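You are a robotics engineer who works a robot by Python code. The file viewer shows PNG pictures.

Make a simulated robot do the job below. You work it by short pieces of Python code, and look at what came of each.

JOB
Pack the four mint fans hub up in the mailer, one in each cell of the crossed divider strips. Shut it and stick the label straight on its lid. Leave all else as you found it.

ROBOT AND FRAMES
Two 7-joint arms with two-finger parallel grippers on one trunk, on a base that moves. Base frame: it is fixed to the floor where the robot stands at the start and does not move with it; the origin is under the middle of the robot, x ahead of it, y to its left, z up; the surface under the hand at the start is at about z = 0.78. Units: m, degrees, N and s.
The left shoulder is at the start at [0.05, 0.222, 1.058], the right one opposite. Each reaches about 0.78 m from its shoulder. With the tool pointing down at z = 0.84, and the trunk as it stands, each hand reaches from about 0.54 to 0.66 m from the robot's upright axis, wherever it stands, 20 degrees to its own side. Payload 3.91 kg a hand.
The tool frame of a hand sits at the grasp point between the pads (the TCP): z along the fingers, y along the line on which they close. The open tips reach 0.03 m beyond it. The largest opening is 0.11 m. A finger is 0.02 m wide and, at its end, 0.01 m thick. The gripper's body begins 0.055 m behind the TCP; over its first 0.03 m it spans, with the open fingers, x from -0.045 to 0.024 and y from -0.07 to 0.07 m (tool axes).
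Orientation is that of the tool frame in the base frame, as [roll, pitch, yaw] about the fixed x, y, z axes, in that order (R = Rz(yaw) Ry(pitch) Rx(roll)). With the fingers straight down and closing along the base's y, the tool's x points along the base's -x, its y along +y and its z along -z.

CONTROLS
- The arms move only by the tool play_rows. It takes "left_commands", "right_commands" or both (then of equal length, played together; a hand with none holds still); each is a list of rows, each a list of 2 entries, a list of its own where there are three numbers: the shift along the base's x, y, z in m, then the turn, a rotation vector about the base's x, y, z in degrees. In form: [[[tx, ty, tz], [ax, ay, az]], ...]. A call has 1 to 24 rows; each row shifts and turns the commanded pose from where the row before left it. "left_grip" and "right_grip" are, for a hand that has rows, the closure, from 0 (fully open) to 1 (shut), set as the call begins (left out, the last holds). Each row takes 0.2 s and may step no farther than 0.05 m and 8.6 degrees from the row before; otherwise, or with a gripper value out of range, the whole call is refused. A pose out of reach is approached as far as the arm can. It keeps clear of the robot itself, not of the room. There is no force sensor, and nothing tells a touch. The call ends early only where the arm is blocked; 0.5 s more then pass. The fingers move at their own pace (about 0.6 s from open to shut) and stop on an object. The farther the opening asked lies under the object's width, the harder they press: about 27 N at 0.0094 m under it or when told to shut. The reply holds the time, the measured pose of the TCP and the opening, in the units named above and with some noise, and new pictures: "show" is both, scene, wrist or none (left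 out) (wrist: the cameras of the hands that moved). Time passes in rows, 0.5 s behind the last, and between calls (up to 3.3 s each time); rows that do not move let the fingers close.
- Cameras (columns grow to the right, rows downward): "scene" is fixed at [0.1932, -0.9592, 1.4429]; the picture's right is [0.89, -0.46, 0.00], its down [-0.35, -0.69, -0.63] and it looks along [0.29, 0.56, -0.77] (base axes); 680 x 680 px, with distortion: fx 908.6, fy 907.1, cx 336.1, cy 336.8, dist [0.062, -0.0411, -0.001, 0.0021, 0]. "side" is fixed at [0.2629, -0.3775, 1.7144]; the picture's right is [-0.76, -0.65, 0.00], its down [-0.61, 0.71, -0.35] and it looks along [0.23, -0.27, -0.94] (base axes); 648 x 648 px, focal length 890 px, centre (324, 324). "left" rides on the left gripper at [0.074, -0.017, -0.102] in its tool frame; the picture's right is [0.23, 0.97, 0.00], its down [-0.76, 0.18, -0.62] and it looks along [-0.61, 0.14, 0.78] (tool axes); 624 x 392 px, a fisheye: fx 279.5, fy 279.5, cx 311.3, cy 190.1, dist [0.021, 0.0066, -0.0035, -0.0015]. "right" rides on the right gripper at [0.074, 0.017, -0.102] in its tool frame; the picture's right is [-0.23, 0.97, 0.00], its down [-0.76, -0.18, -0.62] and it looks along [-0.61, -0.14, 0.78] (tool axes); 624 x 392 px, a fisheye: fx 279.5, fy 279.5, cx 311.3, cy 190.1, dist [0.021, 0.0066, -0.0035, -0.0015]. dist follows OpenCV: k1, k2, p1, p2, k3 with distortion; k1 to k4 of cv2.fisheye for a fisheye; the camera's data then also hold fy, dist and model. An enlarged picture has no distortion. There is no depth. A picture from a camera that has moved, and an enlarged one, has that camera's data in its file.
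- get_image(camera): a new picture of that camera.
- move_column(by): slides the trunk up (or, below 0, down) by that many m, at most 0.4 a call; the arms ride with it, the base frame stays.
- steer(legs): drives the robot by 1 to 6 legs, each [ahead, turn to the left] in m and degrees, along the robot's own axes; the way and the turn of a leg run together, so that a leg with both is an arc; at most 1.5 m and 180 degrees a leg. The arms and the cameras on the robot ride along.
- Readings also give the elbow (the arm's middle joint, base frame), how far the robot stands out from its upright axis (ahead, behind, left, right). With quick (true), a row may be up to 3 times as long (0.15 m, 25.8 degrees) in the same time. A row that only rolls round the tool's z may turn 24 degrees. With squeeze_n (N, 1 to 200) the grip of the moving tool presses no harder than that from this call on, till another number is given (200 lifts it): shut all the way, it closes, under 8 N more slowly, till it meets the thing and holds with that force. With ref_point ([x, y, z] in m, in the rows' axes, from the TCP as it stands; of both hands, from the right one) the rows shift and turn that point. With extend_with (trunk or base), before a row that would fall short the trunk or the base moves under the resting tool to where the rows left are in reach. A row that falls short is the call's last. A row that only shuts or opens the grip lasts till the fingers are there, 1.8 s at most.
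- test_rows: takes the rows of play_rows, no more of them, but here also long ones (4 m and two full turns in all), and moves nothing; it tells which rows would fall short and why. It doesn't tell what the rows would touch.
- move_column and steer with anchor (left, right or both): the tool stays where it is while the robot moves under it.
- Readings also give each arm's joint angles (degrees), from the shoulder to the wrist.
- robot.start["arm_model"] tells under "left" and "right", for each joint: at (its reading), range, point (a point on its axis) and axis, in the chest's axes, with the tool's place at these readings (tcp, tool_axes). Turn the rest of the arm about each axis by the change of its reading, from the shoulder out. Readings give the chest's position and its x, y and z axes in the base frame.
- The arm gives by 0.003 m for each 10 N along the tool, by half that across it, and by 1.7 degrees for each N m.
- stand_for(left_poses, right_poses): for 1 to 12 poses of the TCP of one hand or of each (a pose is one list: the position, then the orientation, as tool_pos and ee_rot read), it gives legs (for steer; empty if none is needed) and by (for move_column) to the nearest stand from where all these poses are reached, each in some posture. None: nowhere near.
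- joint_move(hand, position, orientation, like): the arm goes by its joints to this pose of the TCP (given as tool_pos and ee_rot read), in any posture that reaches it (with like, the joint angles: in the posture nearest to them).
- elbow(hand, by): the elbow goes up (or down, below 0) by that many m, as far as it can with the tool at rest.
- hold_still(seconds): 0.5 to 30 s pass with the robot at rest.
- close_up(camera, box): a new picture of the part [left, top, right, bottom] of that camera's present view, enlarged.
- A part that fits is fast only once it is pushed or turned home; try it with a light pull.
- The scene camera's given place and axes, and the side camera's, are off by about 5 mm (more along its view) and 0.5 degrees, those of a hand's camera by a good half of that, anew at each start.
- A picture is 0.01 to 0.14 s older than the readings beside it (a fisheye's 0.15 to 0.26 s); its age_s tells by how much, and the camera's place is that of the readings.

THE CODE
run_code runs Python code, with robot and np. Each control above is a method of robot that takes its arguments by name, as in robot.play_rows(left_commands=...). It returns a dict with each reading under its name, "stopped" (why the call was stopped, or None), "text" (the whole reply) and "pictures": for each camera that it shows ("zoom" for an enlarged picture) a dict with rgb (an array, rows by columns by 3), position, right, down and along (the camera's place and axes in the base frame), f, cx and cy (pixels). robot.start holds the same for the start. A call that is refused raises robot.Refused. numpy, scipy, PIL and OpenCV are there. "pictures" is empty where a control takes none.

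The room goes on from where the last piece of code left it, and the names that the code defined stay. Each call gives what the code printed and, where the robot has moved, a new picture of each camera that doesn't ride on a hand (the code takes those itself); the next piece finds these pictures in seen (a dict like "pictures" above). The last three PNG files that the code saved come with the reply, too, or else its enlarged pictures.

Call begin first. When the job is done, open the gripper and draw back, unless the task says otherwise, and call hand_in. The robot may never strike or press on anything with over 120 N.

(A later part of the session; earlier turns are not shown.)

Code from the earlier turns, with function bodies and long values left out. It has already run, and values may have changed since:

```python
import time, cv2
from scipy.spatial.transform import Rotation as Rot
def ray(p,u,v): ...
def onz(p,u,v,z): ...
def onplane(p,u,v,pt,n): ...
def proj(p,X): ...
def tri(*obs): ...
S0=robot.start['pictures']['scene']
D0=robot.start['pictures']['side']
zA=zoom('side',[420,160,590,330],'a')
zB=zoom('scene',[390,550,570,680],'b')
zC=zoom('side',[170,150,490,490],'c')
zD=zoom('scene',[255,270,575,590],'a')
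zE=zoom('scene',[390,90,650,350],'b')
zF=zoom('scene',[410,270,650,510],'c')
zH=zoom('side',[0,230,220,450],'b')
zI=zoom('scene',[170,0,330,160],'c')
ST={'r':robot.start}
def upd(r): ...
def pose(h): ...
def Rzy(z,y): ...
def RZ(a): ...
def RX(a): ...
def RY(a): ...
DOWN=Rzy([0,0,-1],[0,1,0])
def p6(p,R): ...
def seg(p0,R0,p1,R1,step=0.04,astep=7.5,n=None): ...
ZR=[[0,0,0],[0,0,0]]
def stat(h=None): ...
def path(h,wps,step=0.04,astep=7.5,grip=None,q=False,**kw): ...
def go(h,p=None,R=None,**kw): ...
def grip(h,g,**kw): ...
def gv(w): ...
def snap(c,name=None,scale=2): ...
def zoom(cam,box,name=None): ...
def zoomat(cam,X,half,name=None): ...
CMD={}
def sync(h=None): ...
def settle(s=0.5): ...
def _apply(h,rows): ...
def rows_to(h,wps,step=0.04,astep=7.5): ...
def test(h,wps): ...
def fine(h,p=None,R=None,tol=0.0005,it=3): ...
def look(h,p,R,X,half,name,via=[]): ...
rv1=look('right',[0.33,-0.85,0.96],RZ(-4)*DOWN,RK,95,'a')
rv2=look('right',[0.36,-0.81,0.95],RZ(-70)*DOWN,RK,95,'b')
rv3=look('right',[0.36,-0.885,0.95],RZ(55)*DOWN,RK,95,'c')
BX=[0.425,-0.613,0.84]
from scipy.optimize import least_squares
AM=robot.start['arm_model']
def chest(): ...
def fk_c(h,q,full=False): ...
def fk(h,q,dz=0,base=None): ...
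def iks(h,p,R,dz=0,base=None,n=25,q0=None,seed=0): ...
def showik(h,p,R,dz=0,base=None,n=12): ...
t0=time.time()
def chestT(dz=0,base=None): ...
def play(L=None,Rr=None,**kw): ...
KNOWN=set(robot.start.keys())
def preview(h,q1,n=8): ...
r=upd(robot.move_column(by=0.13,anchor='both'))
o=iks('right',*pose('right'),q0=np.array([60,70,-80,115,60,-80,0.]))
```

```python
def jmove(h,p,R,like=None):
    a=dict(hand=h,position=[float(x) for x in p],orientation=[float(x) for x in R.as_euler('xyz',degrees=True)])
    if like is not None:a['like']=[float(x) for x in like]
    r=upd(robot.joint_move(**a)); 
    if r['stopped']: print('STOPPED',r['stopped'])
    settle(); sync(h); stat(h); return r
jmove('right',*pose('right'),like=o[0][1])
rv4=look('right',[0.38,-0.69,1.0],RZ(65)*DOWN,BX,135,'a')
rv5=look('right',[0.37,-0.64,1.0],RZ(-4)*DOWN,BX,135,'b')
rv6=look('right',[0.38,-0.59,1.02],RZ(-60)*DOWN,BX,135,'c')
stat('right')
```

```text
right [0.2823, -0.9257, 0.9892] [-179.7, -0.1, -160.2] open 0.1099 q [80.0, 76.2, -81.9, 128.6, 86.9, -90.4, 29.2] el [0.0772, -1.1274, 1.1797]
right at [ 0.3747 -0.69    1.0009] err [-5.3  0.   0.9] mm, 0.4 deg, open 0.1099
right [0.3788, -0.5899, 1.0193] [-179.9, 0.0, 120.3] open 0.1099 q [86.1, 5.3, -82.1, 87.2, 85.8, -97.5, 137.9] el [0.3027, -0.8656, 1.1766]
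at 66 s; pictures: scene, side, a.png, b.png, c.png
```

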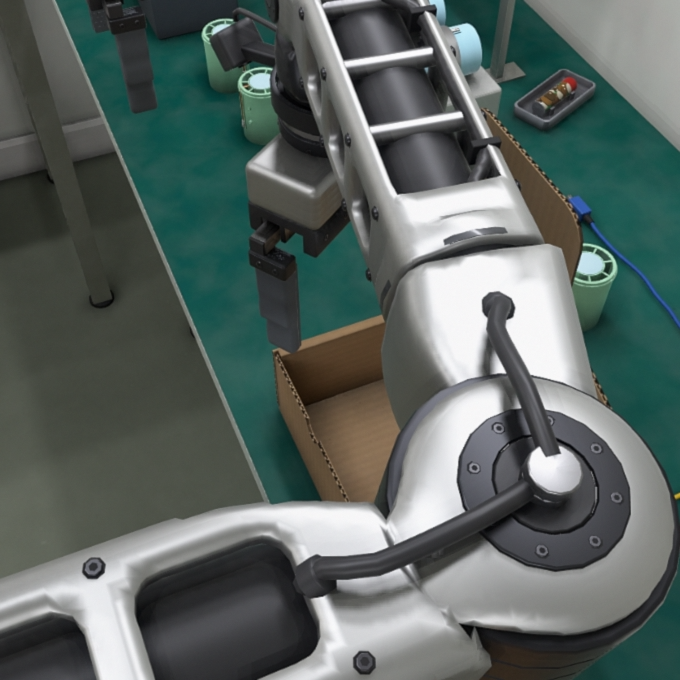

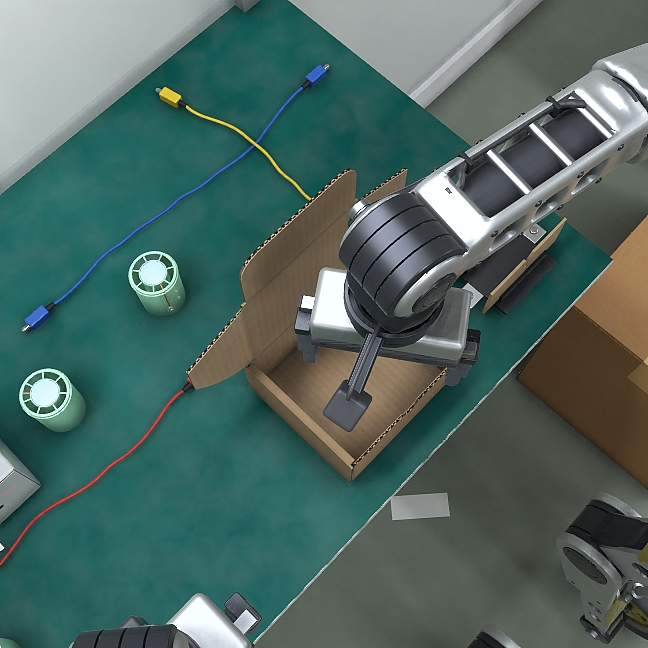

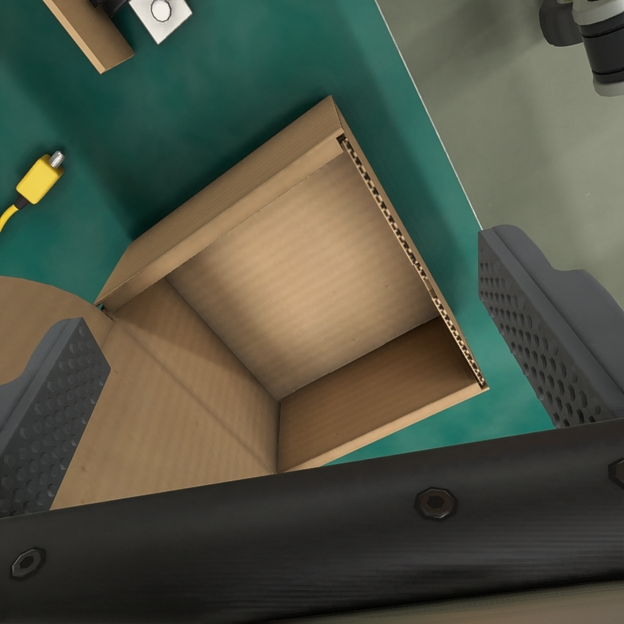

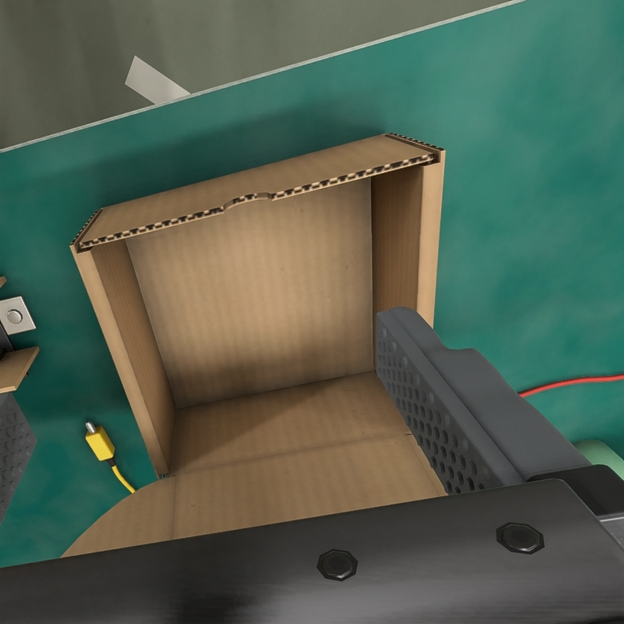

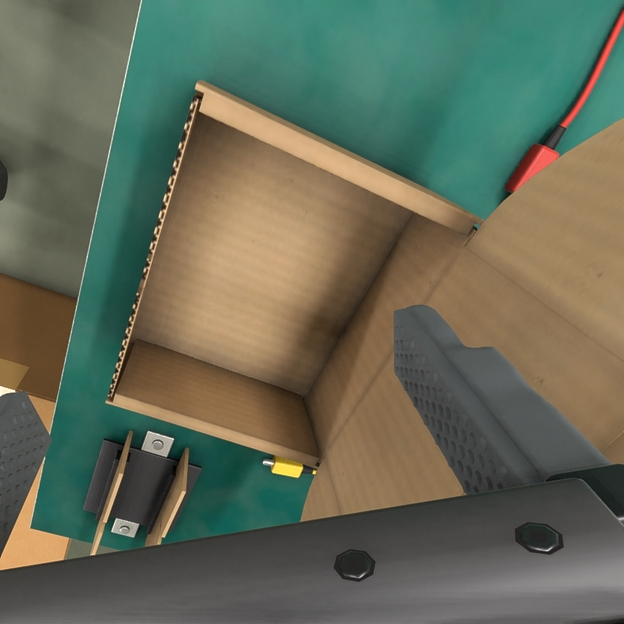

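```python
go('right',[0.33,-0.88,1.0],RZ(-4)*DOWN)
lv1=look('left',[0.39,-0.53,1.01],RZ(-70)*DOWN,BX,135,'a')
lv2=look('left',[0.37,-0.58,1.0],RZ(-4)*DOWN,BX,135,'b')
lv3=look('left',[0.38,-0.635,1.02],RZ(50)*DOWN,BX,135,'c')
stat('left')
```

```text
right at [ 0.3268 -0.8752  0.9986] err [-3.2  4.8 -1.4] mm, 0.2 deg, open 0.1099
left at [ 0.3875 -0.5328  1.0088] err [-2.5 -2.8 -1.2] mm, 0.3 deg, open 0.1099
left [0.3795, -0.6363, 1.0197] [-179.9, 0.2, -130.4] open 0.1099 q [104.3, 14.0, -102.7, 94.6, 103.1, -80.0, 130.9] el [0.3156, -0.3572, 1.2559]
at 77 s; pictures: scene, side, a.png, b.png, c.png
```

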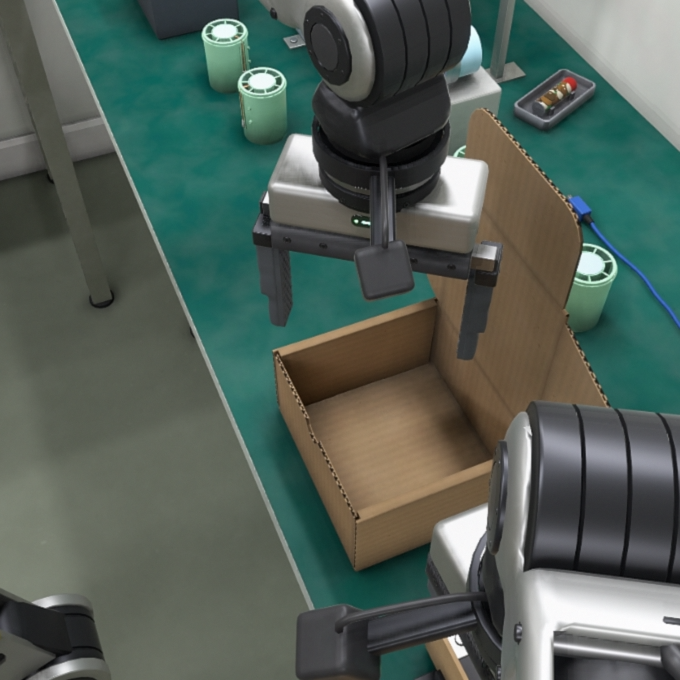

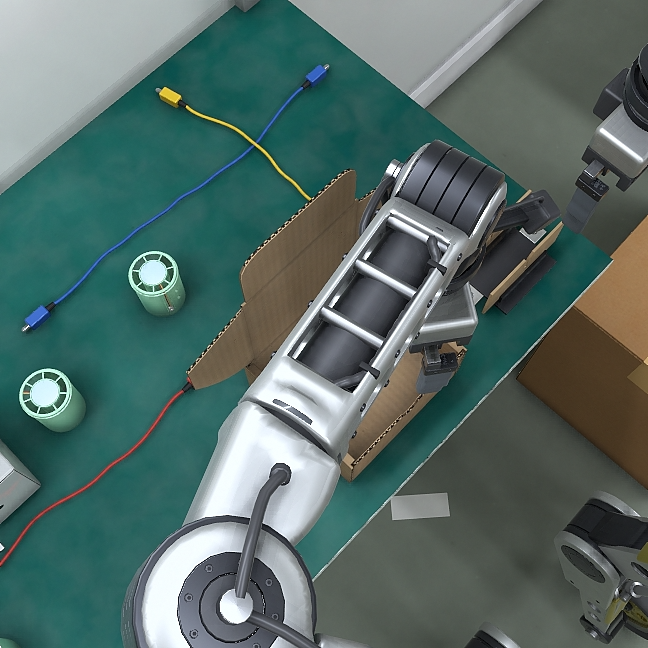

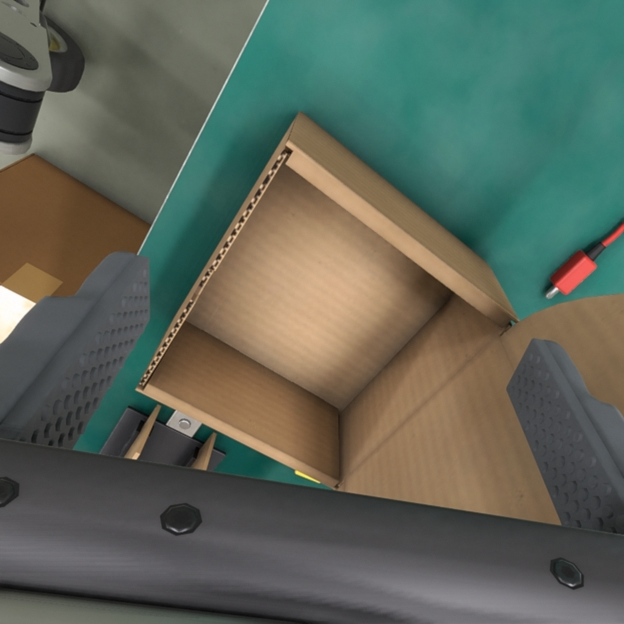

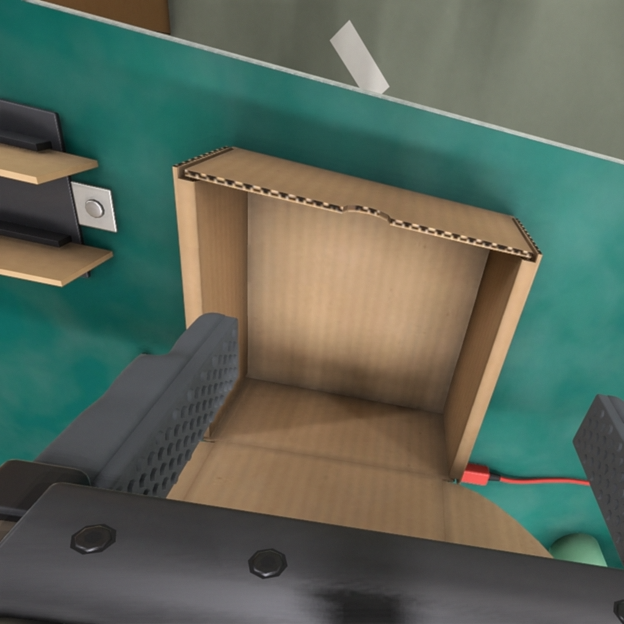

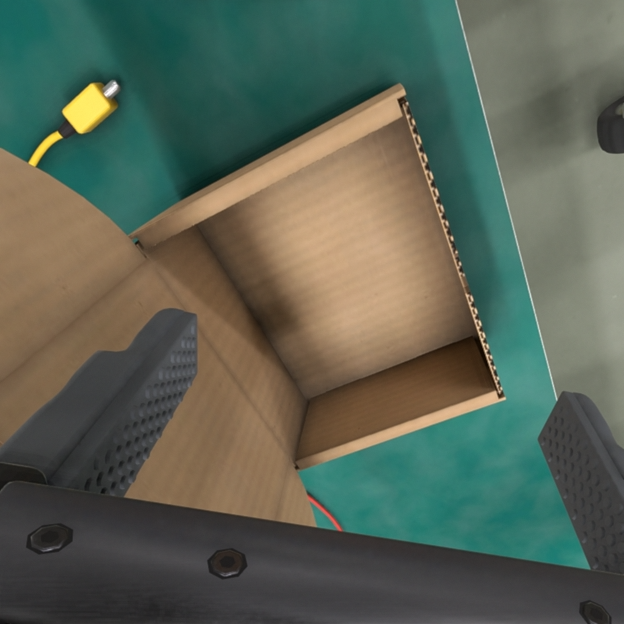

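```python
for p in (zA,zC,zH,D0): p['cam']='side'
for p in (zB,zD,zE,zF,zI,S0): p['cam']='scene'
OBS={
'FLt':[(rv4,489,389),(rv5,446,150),(rv6,198,81),(lv1,286,144),(lv2,543,255),(lv3,505,398),(zD,39,172),(zC,364,605)],
'FRt':[(rv4,343,131),(rv5,70,246),(rv6,106,402),(lv1,136,390),(lv2,173,167),(lv3,406,93),(zD,216,533),(zC,585,381)],
'BRt':[(rv4,96,302),(lv3,132,236),(zD,607,388),(zC,383,207)],
'BLt':[(rv6,482,222),(lv1,518,320),(lv3,297,469),(zD,384,61),(zC,163,413)],
'FLb':[(rv5,391,133),(lv1,300,112),(lv2,517,217),(zD,52,292),(zC,363,634)],
'FRb':[(rv4,331,96),(rv5,101,208),(lv2,230,147),(zD,215,640),(lv3,402,84)],
'iBL':[(rv4,280,400),(lv2,444,414),(lv3,307,399),(zD,377,196)],
'iBR':[(rv5,175,408),(rv6,304,396),(lv1,340,409),(lv2,247,378),(zC,371,272)],
'boltL':[(rv4,161,9),(rv5,14,316),(rv6,158,444),(lv1,184,423),(lv2,94,209),(rv2,323,112),(rv3,405,408),(zA,188,514),(zB,269,513)],
'boltR':[(rv6,124,528),(rv2,246,434),(rv3,195,197),(zA,433,266)],
'nL':[(rv1,522.5,248),(rv2,249,104),(rv3,504,463),(zA,273,511),(zB,162,422),(lv2,36,181)],
'nR':[(rv1,105.5,340),(rv2,173.5,520),(rv3,235,181),(zA,556,222)],
'fL':[(rv1,523.5,396),(rv2,447,148),(rv3,384,543),(zA,137,395),(zB,406,319),(lv2,62,284),(rv4,103,72)],
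'fR':[(rv1,152.5,468),(rv2,317,542),(rv3,111,308),(zA,421,116)],
'lidL':[(zE,184,226),(zC,158,294)],'lidR':[(zE,463,585),(zC,376,94)],
'wingL':[(zE,64,167),(zC,53,423)],'wingR':[(zF,593,447),(zC,469,36)],
'fan1':[(zE,522,455),(zH,450,124)],
}
CAMS=['left','right','scene','side']
CAL={c:np.zeros(6) for c in CAMS}
def corr(p,cal=None):
    c=(cal or CAL)[p['cam']]
    M=np.column_stack([p['right'],p['down'],p['along']])
    U,_,Vt=np.linalg.svd(M);M=U@Vt
    q=dict(p);q['position']=np.array(p['position'])+M@c[:3]
    M2=M@Rot.from_rotvec(c[3:]).as_matrix()
    q['right'],q['down'],q['along']=M2.T
    return q
def bundle(OBS):
    names=list(OBS);X0=np.array([tri(*OBS[k])[0] for k in names])
    def f(x):
        cal={c:x[6*i:6*i+6] for i,c in enumerate(CAMS)};X=x[24:].reshape(-1,3);res=[];cache={}
        for k,P in zip(names,X):
            for p,u,v in OBS[k]:
                if id(p) not in cache: cache[id(p)]=corr(p,cal)
                q=cache[id(p)];d=np.linalg.norm(P-q['position'])
                res+=list((proj(q,P)-[u,v])/q['f']*d/0.0006)
        for c in CAMS:
            s=1 if c in('scene','side') else .6
            res+=list(cal[c][:3]/(0.005*s))+list(cal[c][3:]/(np.radians(.5)*s))
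        return np.array(res)
    r=least_squares(f,np.r_[np.zeros(24),X0.ravel()],loss='soft_l1',x_scale=0.001)
    for i,c in enumerate(CAMS): CAL[c]=r.x[6*i:6*i+6];print(c,CAL[c][:3]*1000,np.degrees(CAL[c][3:]))
    X=dict(zip(names,r.x[24:].reshape(-1,3)))
    for k in names: print(k,X[k],np.round(np.array(T(*OBS[k])[1])*1000,1))
    return X
def T(*obs): return tri(*[(corr(p),u,v) for p,u,v in obs])
def Z(p,u,v,z): return onz(corr(p),u,v,z)
def PJ(p,X): return proj(corr(p),X)
PT=bundle(OBS)
```

```text
left [-0.1351 -2.1343 -2.6846] [-0.1126 -0.0108  0.2908]
right [1.412  0.1148 1.0165] [0.0854 0.2193 0.2262]
scene [1.3281 3.6115 0.6092] [ 0.0253 -0.5031  0.1061]
side [ 1.4409 -2.1565 -4.9041] [-0.1701 -0.1293  0.4076]
FLt [ 0.3536 -0.5235  0.8587] [0.3 0.6 0.5 1.3 1.1 0.6 0.2 1.3]
FRt [ 0.3418 -0.6918  0.8601] [0.3 1.6 0.6 1.1 0.3 0.8 0.4 0.4]
BRt [ 0.4911 -0.7026  0.8563] [0.5 0.5 1.1 1.4]
BLt [ 0.5029 -0.5336  0.8561] [1.8 1.2 0.3 0.8 0.5]
FLb [ 0.3538 -0.523   0.7789] [0.7 0.4 0.8 0.7 0.4]
FRb [ 0.3421 -0.6918  0.7794] [0.1 0.4 0.4 0.4 0.9]
iBL [ 0.5013 -0.541   0.7765] [2.2 1.4 0.9 0.6]
iBR [ 0.4874 -0.692   0.7835] [1.5 0.5 2.1 1.8 0.5]
boltL [ 0.3863 -0.7748  0.781 ] [0.4 1.1 0.8 1.5 0.5 0.7 0.5 0.4 0.8]
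boltR [ 0.3785 -0.8893  0.7794] [0.4 0.1 0.2 0.5]
nL [ 0.3615 -0.767   0.8371] [0.9 0.4 0.9 0.2 0.2 0.3]
nR [ 0.3529 -0.8932  0.8366] [0.9 0.2 0.7 0.1]
fL [ 0.4119 -0.7704  0.8365] [1.  0.3 0.7 0.8 0.5 0.3 0.2]
fR [ 0.4032 -0.8964  0.8365] [0.8 0.4 0.6 0.1]
lidL [ 0.5013 -0.5476  1.0032] [0.2 0.2]
lidR [ 0.491  -0.6904  1.0031] [0.1 0.1]
wingL [ 0.5064 -0.4764  0.9704] [0.1 0.1]
wingR [ 0.4869 -0.7605  0.9697] [0.3 0.3]
fan1 [ 0.6547 -0.5508  0.8417] [0.1 0.1]
at 77 s; pictures: none, as the robot has not moved
```

```python
YAW=-4.0
U=RZ(YAW).apply([1,0,0]);V=RZ(YAW).apply([0,1,0]);W=np.array([0,0,1.])
BC=np.mean([PT[k] for k in('FLt','FRt','BRt','BLt')],0);BC[2]=0
def B(u,v,z): return BC+U*u+V*v+W*z
def iB(X): X=np.array(X)-BC; return np.array([X@U,X@V,X[2]])
for k in PT: print(k,iB(PT[k]))
nC=(PT['nL']+PT['nR'])/2;fC=(PT['fL']+PT['fR'])/2
c=corr(rv1)
def onU(p,u,v,uu): return iB(onplane(corr(p),u,v,B(uu,0,0),U))
un=iB(nC)[0]
print('near front face')
for nm,(u,v) in dict(mouthR=(284,296),mouthL=(328,286),throatR=(297,282),throatL=(310,279),botR=(294,257),botL=(305,255),cornerR=(122,267),cornerL=(473,185),topR=(105,336),topL=(522,244)).items(): print(nm,onU(rv1,u,v,un-0.0015))
print('rail',iB(T((rv1,181,262),(rv3,294,185))[0]),iB(T((rv1,217,386),(rv3,186,291),(rv2,320,422))[0]),iB(T((rv1,426,343),(rv2,383,198),(rv3,333,432))[0]))
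print('base',iB(T((rv1,415,141),(rv2,173,125),(rv3,482,313))[0]),iB(T((rv1,158,202),(rv2,138,385),(rv3,322,123))[0]))
print('thick',np.linalg.norm(Z(rv2,244,103,.8366)-Z(rv2,255,105,.8366)),np.linalg.norm(Z(rv2,203,326,.8366)-Z(rv2,214,328,.8366)))
zt=0.8417
print('fan1',Z(zH,450,124,zt),'dia',np.linalg.norm(Z(zH,379,125,zt-.004)-Z(zH,525,128,zt-.004)))
print('fan2',Z(zH,131,479,zt)); print('fan3',Z(zI,391,341,zt),'fan4',Z(zI,237,133,zt))
print('box inner', iB(Z(rv6,200,111,.8585)),iB(Z(rv6,466,233,.8575)),iB(Z(rv4,340,153,.8585)),iB(Z(rv4,117,309,.8575)),iB(Z(rv6,200,98,.8585)))
```

```text
FLt [-0.0748  0.0844  0.8587]
FRt [-0.0749 -0.0843  0.8601]
BRt [ 0.0749 -0.0847  0.8563]
BLt [0.0748 0.0847 0.8561]
FLb [-0.0746  0.0848  0.7789]
FRb [-0.0745 -0.0843  0.7794]
iBL [0.0738 0.0772 0.7765]
iBR [ 0.0704 -0.0744  0.7835]
boltL [-0.0247 -0.1641  0.781 ]
boltR [-0.0245 -0.2788  0.7794]
nL [-0.0499 -0.158   0.8371]
nR [-0.0497 -0.2844  0.8366]
fL [ 0.0006 -0.1579  0.8365]
fR [ 0.0007 -0.2841  0.8365]
lidL [0.0743 0.0707 1.0032]
lidR [ 0.0739 -0.0725  1.0031]
wingL [0.0744 0.142  0.9704]
wingR [ 0.0747 -0.1428  0.9697]
fan1 [0.2275 0.0781 0.8417]
near front face
mouthR [-0.0513 -0.227   0.8382]
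mouthL [-0.0513 -0.2137  0.8381]
throatR [-0.0513 -0.2224  0.8302]
throatL [-0.0513 -0.2184  0.8302]
botR [-0.0513 -0.222   0.81  ]
botL [-0.0513 -0.2184  0.8104]
cornerR [-0.0513 -0.2833  0.7827]
cornerL [-0.0513 -0.158   0.7824]
topR [-0.0513 -0.2829  0.8385]
topL [-0.0513 -0.1578  0.8387]
rail [-0.052  -0.2612  0.7909] [-0.0011 -0.2609  0.7917] [-0.0009 -0.1809  0.7913]
base [-0.0692 -0.176   0.7787] [-0.0695 -0.2658  0.7785]
thick 0.002703102182820142 0.0032010140803161355
fan1 [ 0.6546 -0.5508  0.8417] dia 0.05371202774756974
fan2 [ 0.6456 -0.3823  0.8417]
fan3 [ 0.5066 -0.1571  0.8417] fan4 [ 0.5084 -0.0488  0.8417]
box inner [-0.0704  0.0747  0.8585] [0.0708 0.0759 0.8575] [-0.0691 -0.0775  0.8585] [ 0.068  -0.0764  0.8575] [-0.0719  0.079   0.8585]
at 77 s; pictures: none, as the robot has not moved
```

```python
go('left',[0.31,-0.50,1.02],RZ(0)*DOWN)
r=upd(robot.steer(legs=[[0,-22]]));print(r['stopped']);settle();sync();stat();print(ST['r']['robot x, y, heading'],ST['r']['chest position'])
cB=B(0.0006,-0.221,0.8086)
for yw in (-94,86):
    print(yw); test('left',[(cB+V*.025+W*.15,RZ(yw)*DOWN),(cB+V*.025+W*.038,None)])
    showik('left',cB+V*.025+W*.038,RZ(yw)*DOWN,n=6)
```

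```text
left at [ 0.3108 -0.4994  1.0206] err [0.8 0.6 0.6] mm, 0.5 deg, open 0.1099
None
left [0.3281, -0.6415, 1.0207] [-179.9, 0.2, 157.2] open 0.1099 q [105.6, 43.2, -102.4, 125.9, 98.2, -82.2, 83.7] el [0.3912, -0.363, 1.2494]
right [0.1995, -0.9941, 1.0] [-179.9, 0.0, 153.6] open 0.1099 q [81.8, 61.5, -80.6, 120.5, 87.7, -94.0, 59.4] el [-0.0516, -1.1335, 1.1697]
[-0.033, -0.6155, -25.8] [-0.0339, -0.6145, 1.1905]
-94
every row is in reach
  margin 33 [ 72.  10. -92.  70.  75. -79.  -7.] elbow [ 0.38 -0.53  1.1 ]
  margin 3 [  62.    9.  -77.   70. -119.   88.  169.] elbow [ 0.36 -0.52  1.06]
86
every row is in reach
  margin 33 [ 76.  10. -99.  70. -99.  75.  -6.] elbow [ 0.38 -0.53  1.12]
  margin 8 [ 54.   6. -62.  70.  48. -96. 164.] elbow [ 0.33 -0.53  1.02]
at 82 s; pictures: scene, side
```

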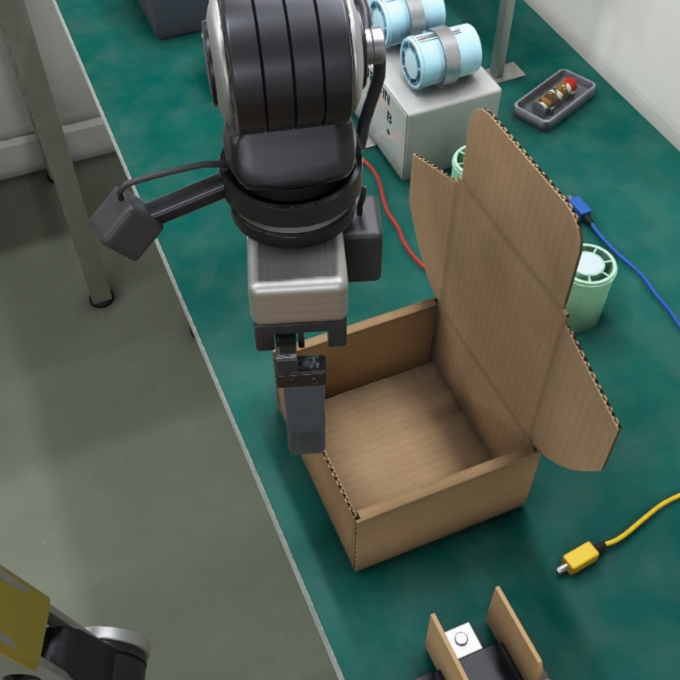

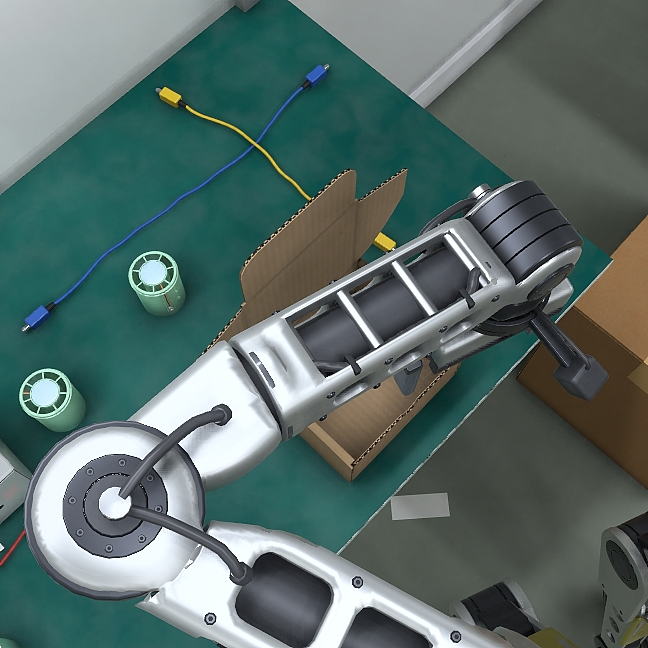

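```python
RL=RZ(-94)*DOWN
gB=cB+V*.025+W*.038
path('left',[([0.35,-0.75,1.0],RL),(gB+W*.11,None)],grip=gv(0.032))
stat('left')
go('left',gB+W*.035); print(fine('left')); stat('left')
a=zoomat('left',gB-W*.02,95,'a')
```

```text
left at [ 0.407  -0.8109  0.9567] err [-2.2618 -2.4582  0.1   ] mm, 0.3 deg, open 0.0322
left [0.407, -0.8109, 0.9567] [-179.7, -0.1, 85.9] open 0.0322 q [90.9, 11.8, -100.4, 77.1, 93.4, -80.4, -3.5] el [0.3897, -0.5243, 1.1946]
left at [ 0.409  -0.8108  0.8804] err [-0.2618 -2.3582 -1.2   ] mm, 0.1 deg, open 0.0322
[ 0.0004 -0.0011  0.    ]
left [0.4089, -0.8073, 0.8816] [-179.9, 0.1, 86.1] open 0.0322 q [83.6, 10.3, -104.5, 73.1, 88.4, -73.2, -4.5] el [0.3914, -0.5324, 1.1565]
at 89 s; pictures: scene, side, a.png
```

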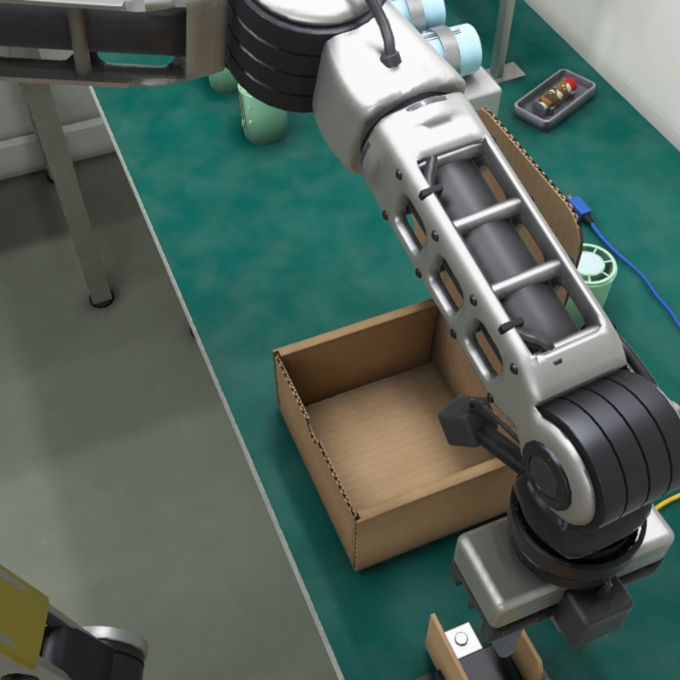

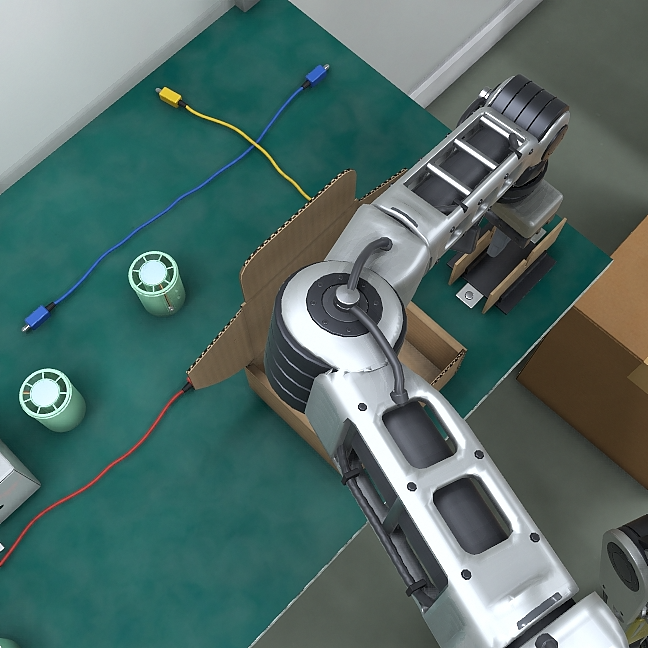

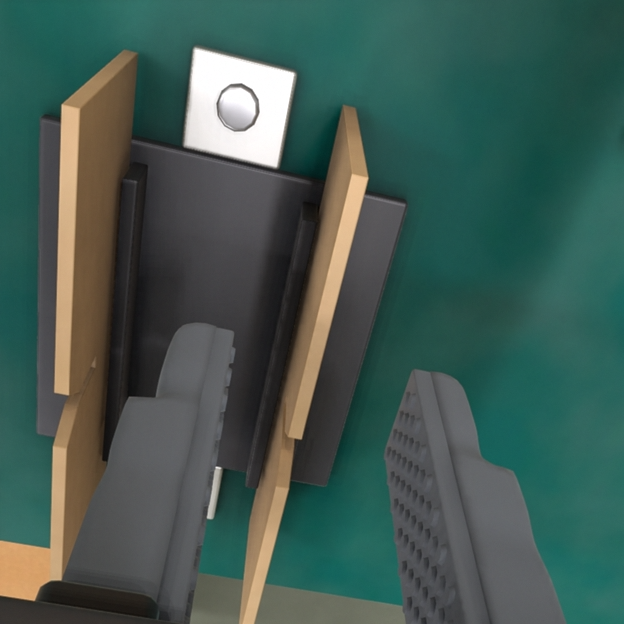

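```python
print(PJ(a,PT['fL']),PJ(a,PT['nL']),PJ(a,PT['boltL']), iB(Z(a,360,176,.8366)))
def toolpt(h,t): p,R=pose(h); return p+R.apply(t)
for t in ([0.0075,-0.016,0.03],[0.0075,0.016,0.03],[-0.0075,0.016,0.03]): print(t,PJ(a,toolpt('left',t)))
go('left',gB,step=0.015); print(fine('left'))
grip('left',1.0); settle(); stat('left')
gl=pose('left')
go('left',gB+W*.03,step=0.008)
go('left',gB+W*.10,step=0.02); settle(); stat('left')
a=snap('left','a')
```

```text
[359.9582 188.9523] [ 73.8877 122.5236] [238.5124 119.2468] [ 0.     -0.1557  0.8366]
[0.0075, -0.016, 0.03] [236.5664 354.817 ]
[0.0075, 0.016, 0.03] [402.4637 388.0887]
[-0.0075, 0.016, 0.03] [381.2049 451.8878]
left at [ 0.4097 -0.8073  0.8472] err [0.4382 1.1418 0.6   ] mm, 0.1 deg, open 0.0322
[ 0.0009  0.0005 -0.0011]
left opening 0.002
left [0.4083, -0.8089, 0.8476] [-179.9, -0.2, 86.2] open 0.002 q [79.6, 8.6, -105.5, 69.1, 86.1, -70.8, -5.6] el [0.3809, -0.5361, 1.1338]
left at [ 0.4109 -0.8088  0.8789] err [ 1.6382 -0.3582  2.3   ] mm, 0.4 deg, open 0.002
left at [ 0.4105 -0.8075  0.9484] err [1.2382 0.9418 1.8   ] mm, 0.4 deg, open 0.002
left [0.4107, -0.8074, 0.9483] [-179.9, -0.2, 86.3] open 0.002 q [91.1, 12.1, -101.1, 77.2, 93.5, -79.9, -3.4] el [0.3909, -0.5233, 1.19]
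at 97 s; pictures: scene, side, a.png
```

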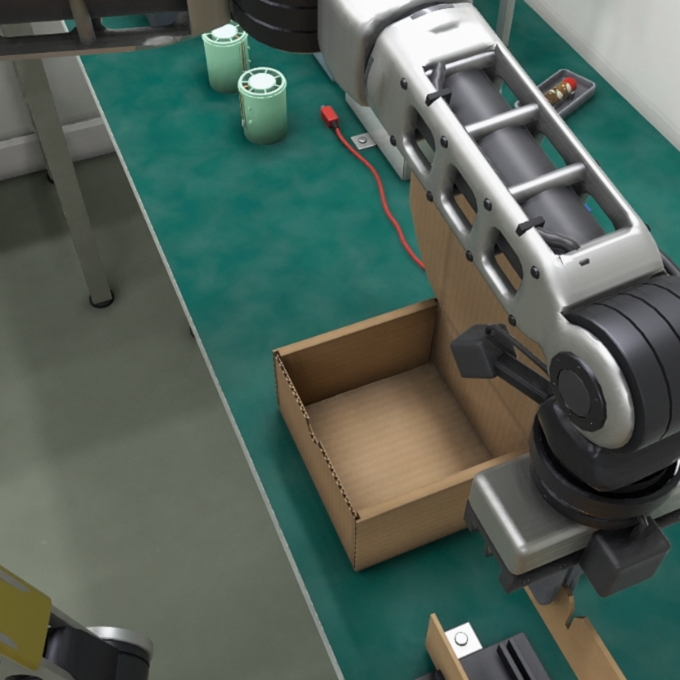

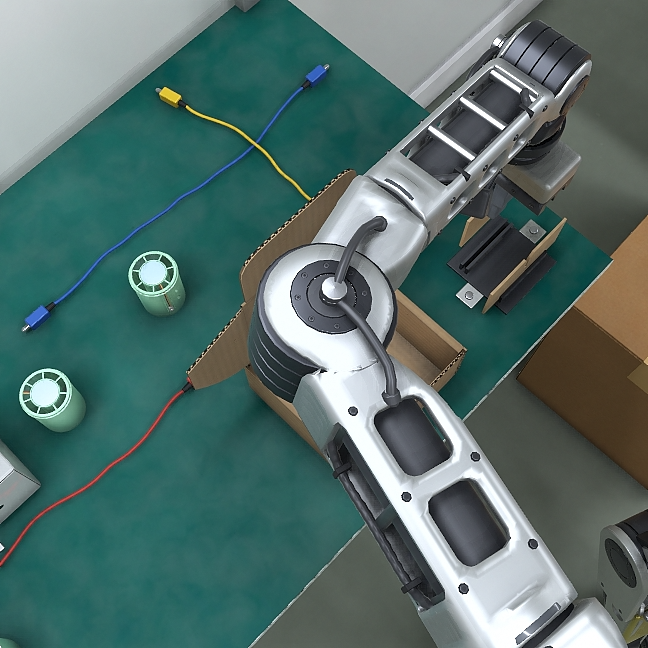

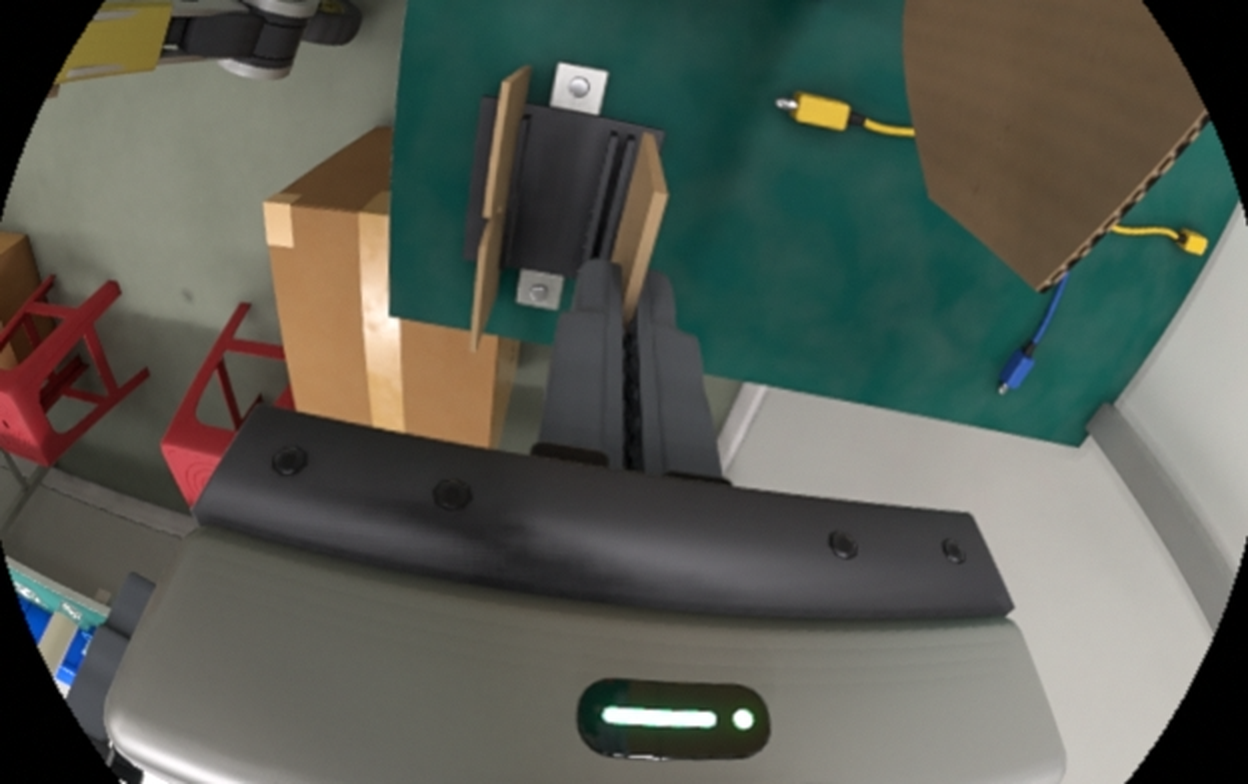

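```python
hd=-25.8;F=RZ(hd).apply([1,0,0]);S=RZ(hd).apply([0,1,0]);c0=np.array([-0.034,-0.6145,0])
cH=c0+F*0.33-S*0.03+W*1.04
# strip frame (N,L,S) in the left tool
Rs0=Rot.from_matrix(np.column_stack([U,V,W]))
relR=gl[1].inv()*Rs0; relp=gl[1].inv().apply(cB-gl[0]); print(relp)
RsH=Rot.from_matrix(np.column_stack([F,-W,S]))
RLH=RsH*relR.inv(); pLH=cH-RLH.apply(relp)
RRH=Rzy(S,-F); pRH=cH+0.018*W-0.039*S
print(pLH,pRH,RRH.as_matrix())
test('left',[([0.36,-0.78,1.0],None),(pLH,RLH)])
showik('left',pLH,RLH,n=6);showik('right',pRH,RRH,n=6)
cA=B(-0.0498,-0.2212,0.8086)
test('right',[(pRH-S*.09,RRH),(pRH,None),(pRH-S*.05,None),([0.30,-0.85,1.0],RZ(hd+90)*DOWN),(cA+U*.018+W*.16,RZ(-4)*DOWN),(cA+U*.018+W*.05,None)])
```

```text
[-0.0246  0.0009  0.0389]
[ 0.2662 -0.7496  1.0155] [ 0.2331 -0.8202  1.058 ] [[ 0.     -0.9003  0.4352]
 [ 0.      0.4352  0.9003]
 [-1.      0.      0.    ]]
every row is in reach
  margin 24 [ 42.  52. -70. 120. -28.  27.  83.] elbow [ 0.33 -0.29  1.04]
  margin 24 [  7.  26. -24. 120. 104. -58. -62.] elbow [ 0.21 -0.35  0.92]
  margin 15 [  79.   52. -113.  120. -149.  -28. -148.] elbow [ 0.38 -0.32  1.14]
  margin 20 [ 43.  65. -64. 124. -19.  35.  82.] elbow [-0.11 -1.12  1.09]
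  margin 20 [  6.  30. -10. 124. 112. -66. -58.] elbow [-0.11 -0.99  0.93]
  margin 7 [  93.   64. -121.  124. -157.  -36. -135.] elbow [-0.07 -1.13  1.18]
right hand would fall short: row 5, 6 (row 5: the arm would meet the other arm; short by 0.035 m and 29.0 degrees; the last pose is in reach with the trunk moved by -0.35 m; with extend_with the robot looks for a place from which the rows are in reach)
at 97 s; pictures: scene, side
```

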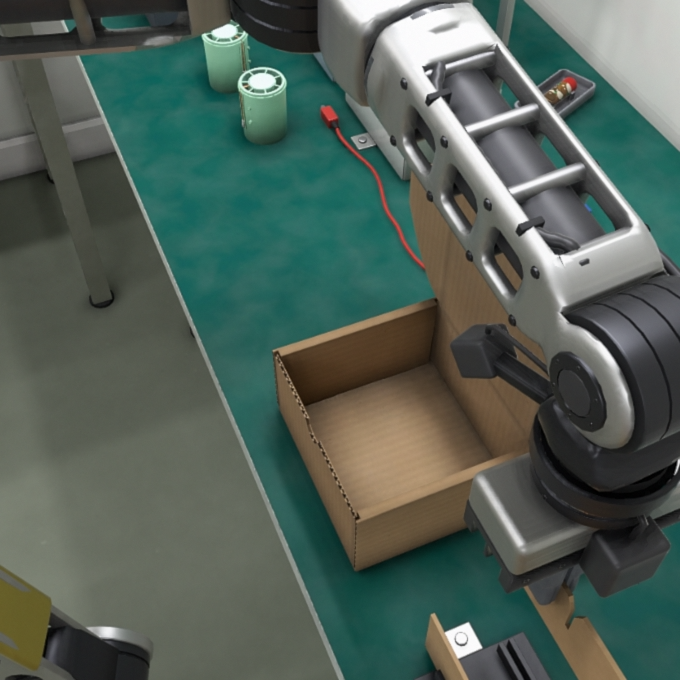

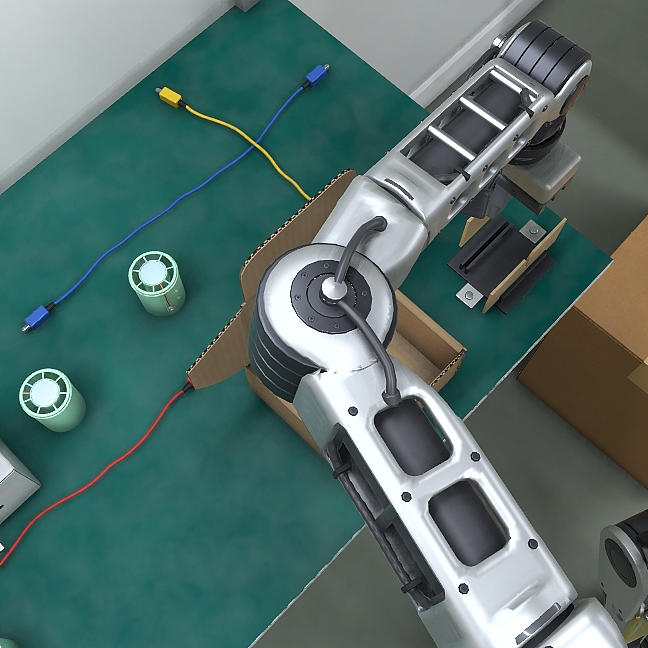

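```python
path('left',[([0.36,-0.78,1.0],None),(pLH,RLH)]); print(fine('left'))
path('right',[(pRH-S*.09,RRH)],grip=gv(0.035)); print(fine('right')); stat()
a=zoomat('right',cH,110,'a')
b=zoomat('side',cH,110,'b')
```

```text
left at [ 0.2681 -0.751   1.0165] err [ 1.9127 -1.3803  0.9759] mm, 0.5 deg, open 0.002
[0.0012 0.0002 0.0014]
right at [ 0.1946 -0.9011  1.0574] err [ 0.6966  0.1769 -0.6   ] mm, 0.5 deg, open 0.0347
[-0.0009  0.0013  0.0013]
left [0.2653, -0.7491, 1.0144] [-121.8, 89.4, 122.4] open 0.002 q [31.6, 49.4, -57.7, 119.9, 137.3, -31.3, -84.1] el [0.3029, -0.2937, 1.0171]
right [0.1948, -0.9026, 1.0567] [-36.7, 89.7, 27.2] open 0.0347 q [9.4, 70.9, -25.5, 118.6, 159.2, -54.5, -95.2] el [-0.1742, -1.1038, 1.0829]
at 112 s; pictures: scene, side, a.png, b.png
```

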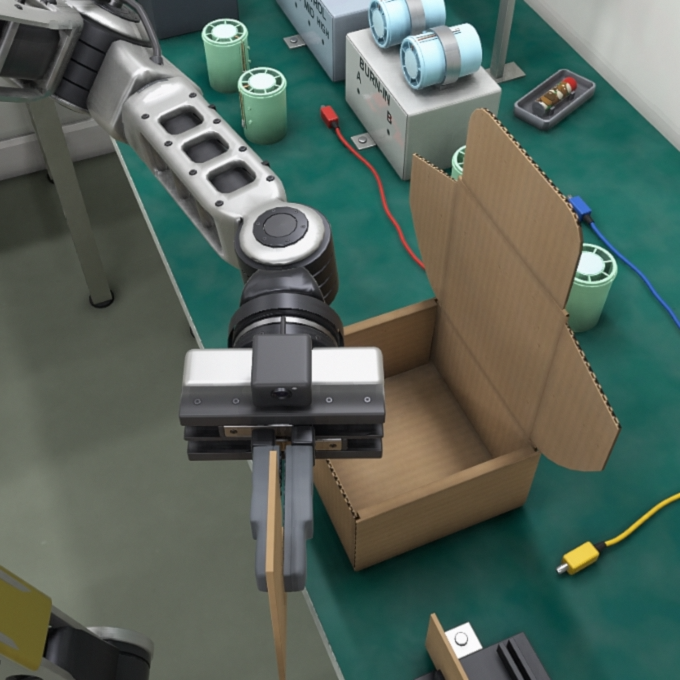

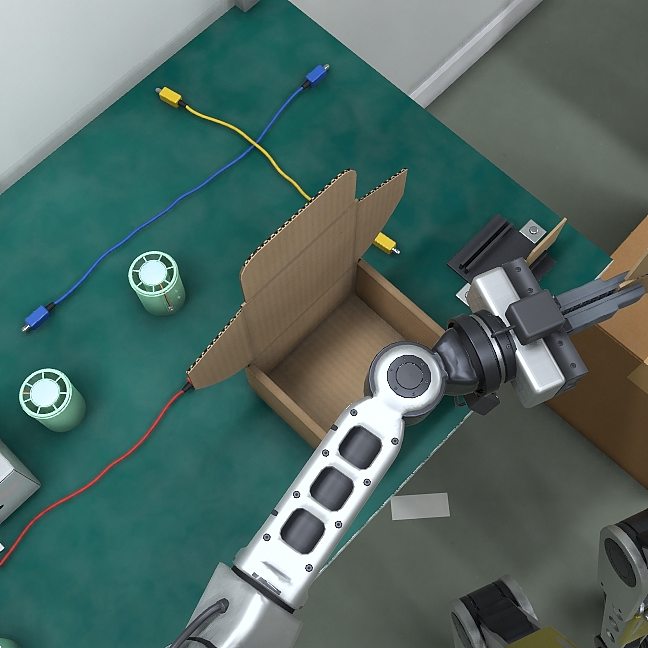

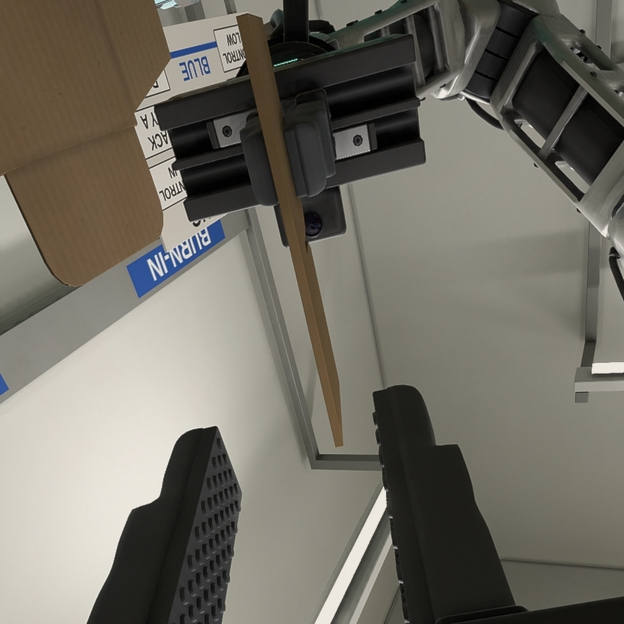

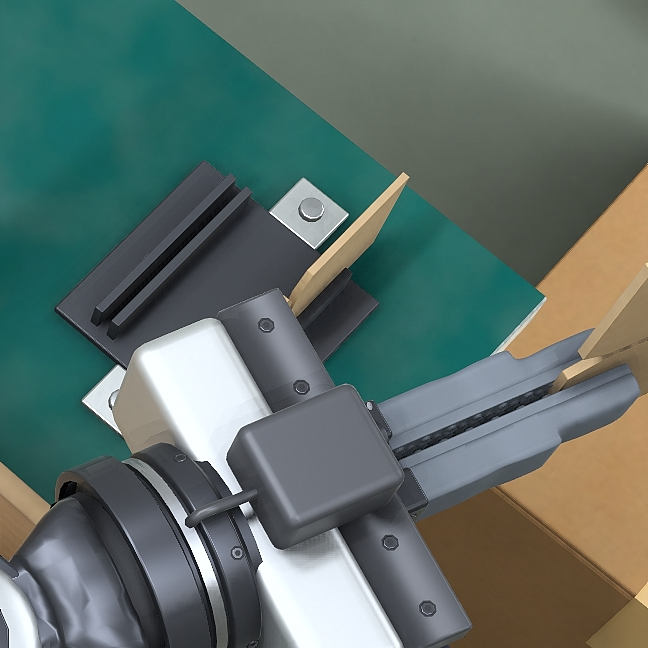

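```python
def strip_pts(c,R): return {(l,s):c+R.apply([0,l*0.063,s*0.028]) for l in(-1,1) for s in(-1,1)}
pl,Rl=pose('left'); cs=pl+Rl.apply(relp); Rs=Rl*relR
sc=snap('scene')
for k,X in strip_pts(cs,Rs).items(): print(k,PJ(a,X),PJ(sc,X))
pRH=cs+Rs.apply([0,-0.018,-0.039]); RRH=Rzy(Rs.apply([0,0,1]),-Rs.apply([1,0,0]))
go('right',pRH-S*.035,RRH,step=0.02);fine('right')
go('right',pRH,RRH,step=0.012);print(fine('right',tol=0.0008))
a=zoomat('right',cs,90,'a')
```

```text
(-1, -1) [345.21   453.0459] [268.0199 577.4239]
(-1, 1) [340.3656 387.3676] [271.1981 455.8923]
(1, -1) [245.8792  15.5292] [283.1297 686.2304]
(1, 1) [260.9542  20.5714] [284.5776 579.9846]
right at [ 0.2164 -0.8524  1.0577] err [-0.8468 -0.9249  0.9892] mm, 0.6 deg, open 0.0347
right at [ 0.233  -0.8191  1.0568] err [0.5202 0.8639 0.0892] mm, 0.3 deg, open 0.0347
[ 0.0014 -0.0014  0.0009]
at 121 s; pictures: scene, side, a.png
```

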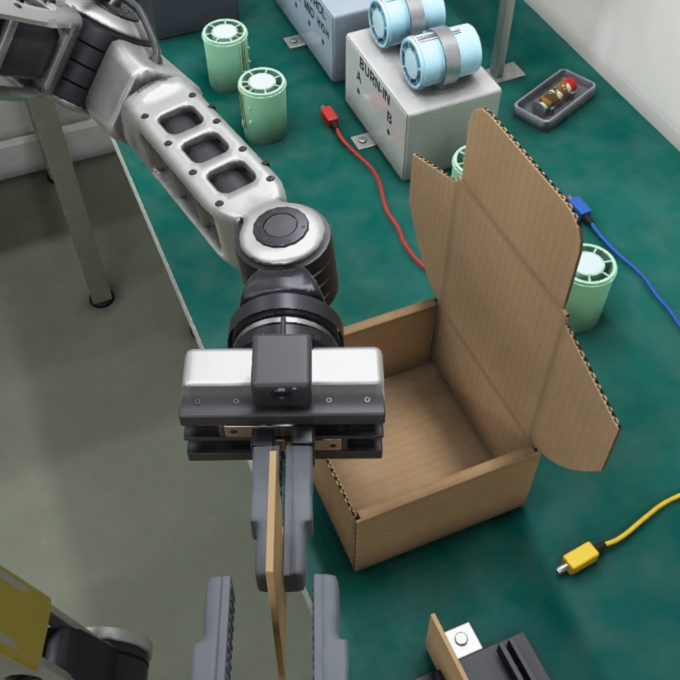

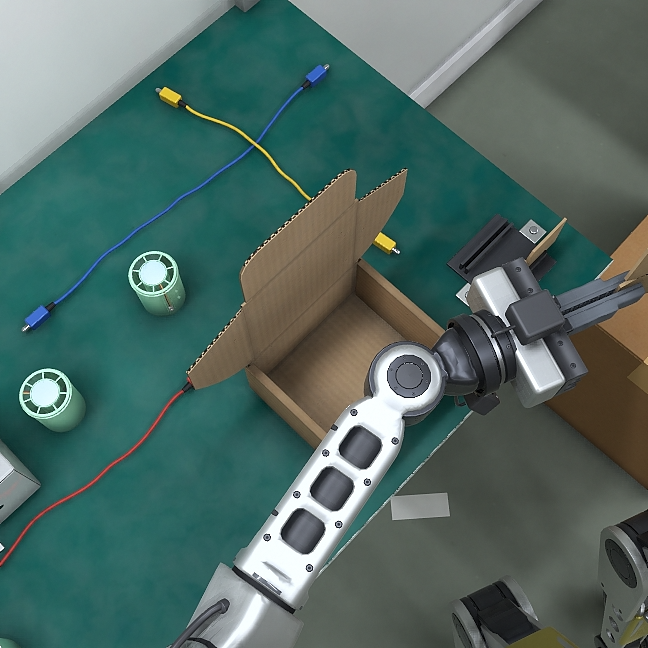

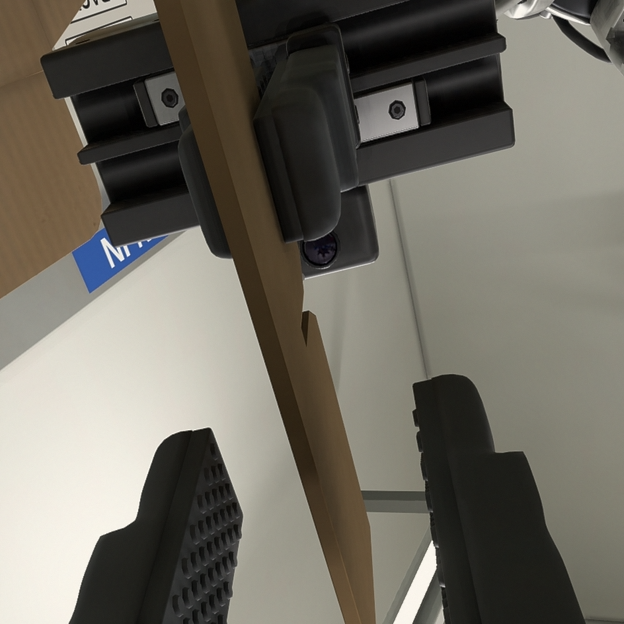

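```python
grip('right',1.0);settle();stat()
pl,Rl=pose('left'); cs=pl+Rl.apply(relp); Rs=Rl*relR
pr,Rr_=pose('right'); relpB=Rr_.inv().apply(cs-pr); relRB=Rr_.inv()*Rs; print(relpB,relRB.as_matrix())
grip('left',gv(0.035))
go('left',CMD['left'][0]+S*.06,step=0.02)
settle();stat()
a=zoomat('left',cs,100,'a')
```

```text
right opening 0.0021
left [0.2649, -0.749, 1.0144] [-123.6, 89.5, 120.4] open 0.002 q [31.3, 49.3, -57.7, 119.7, 137.3, -31.6, -84.5] el [0.3086, -0.2897, 1.015]
right [0.2314, -0.8188, 1.0558] [66.6, 89.6, 130.8] open 0.0021 q [18.9, 55.4, -35.2, 124.1, 137.3, -42.7, -77.1] el [-0.1222, -1.0844, 1.0253]
[ 0.0171 -0.0008  0.0383] [[-0.0026  1.      0.0014]
 [-1.     -0.0026 -0.0017]
 [-0.0017 -0.0014  1.    ]]
left opening 0.0349
left at [ 0.2912 -0.696   1.0143] err [-1.1011 -0.3994 -1.2241] mm, 0.2 deg, open 0.0349
left [0.2908, -0.696, 1.0145] [-124.0, 89.5, 120.0] open 0.0349 q [21.4, 56.8, -45.4, 119.5, 143.9, -41.5, -89.9] el [0.2795, -0.2526, 1.0306]
right [0.2311, -0.8186, 1.0558] [69.7, 89.4, 133.9] open 0.0021 q [19.0, 55.4, -35.3, 124.1, 137.3, -42.8, -77.0] el [-0.1211, -1.0813, 1.024]
at 124 s; pictures: scene, side, a.png
```

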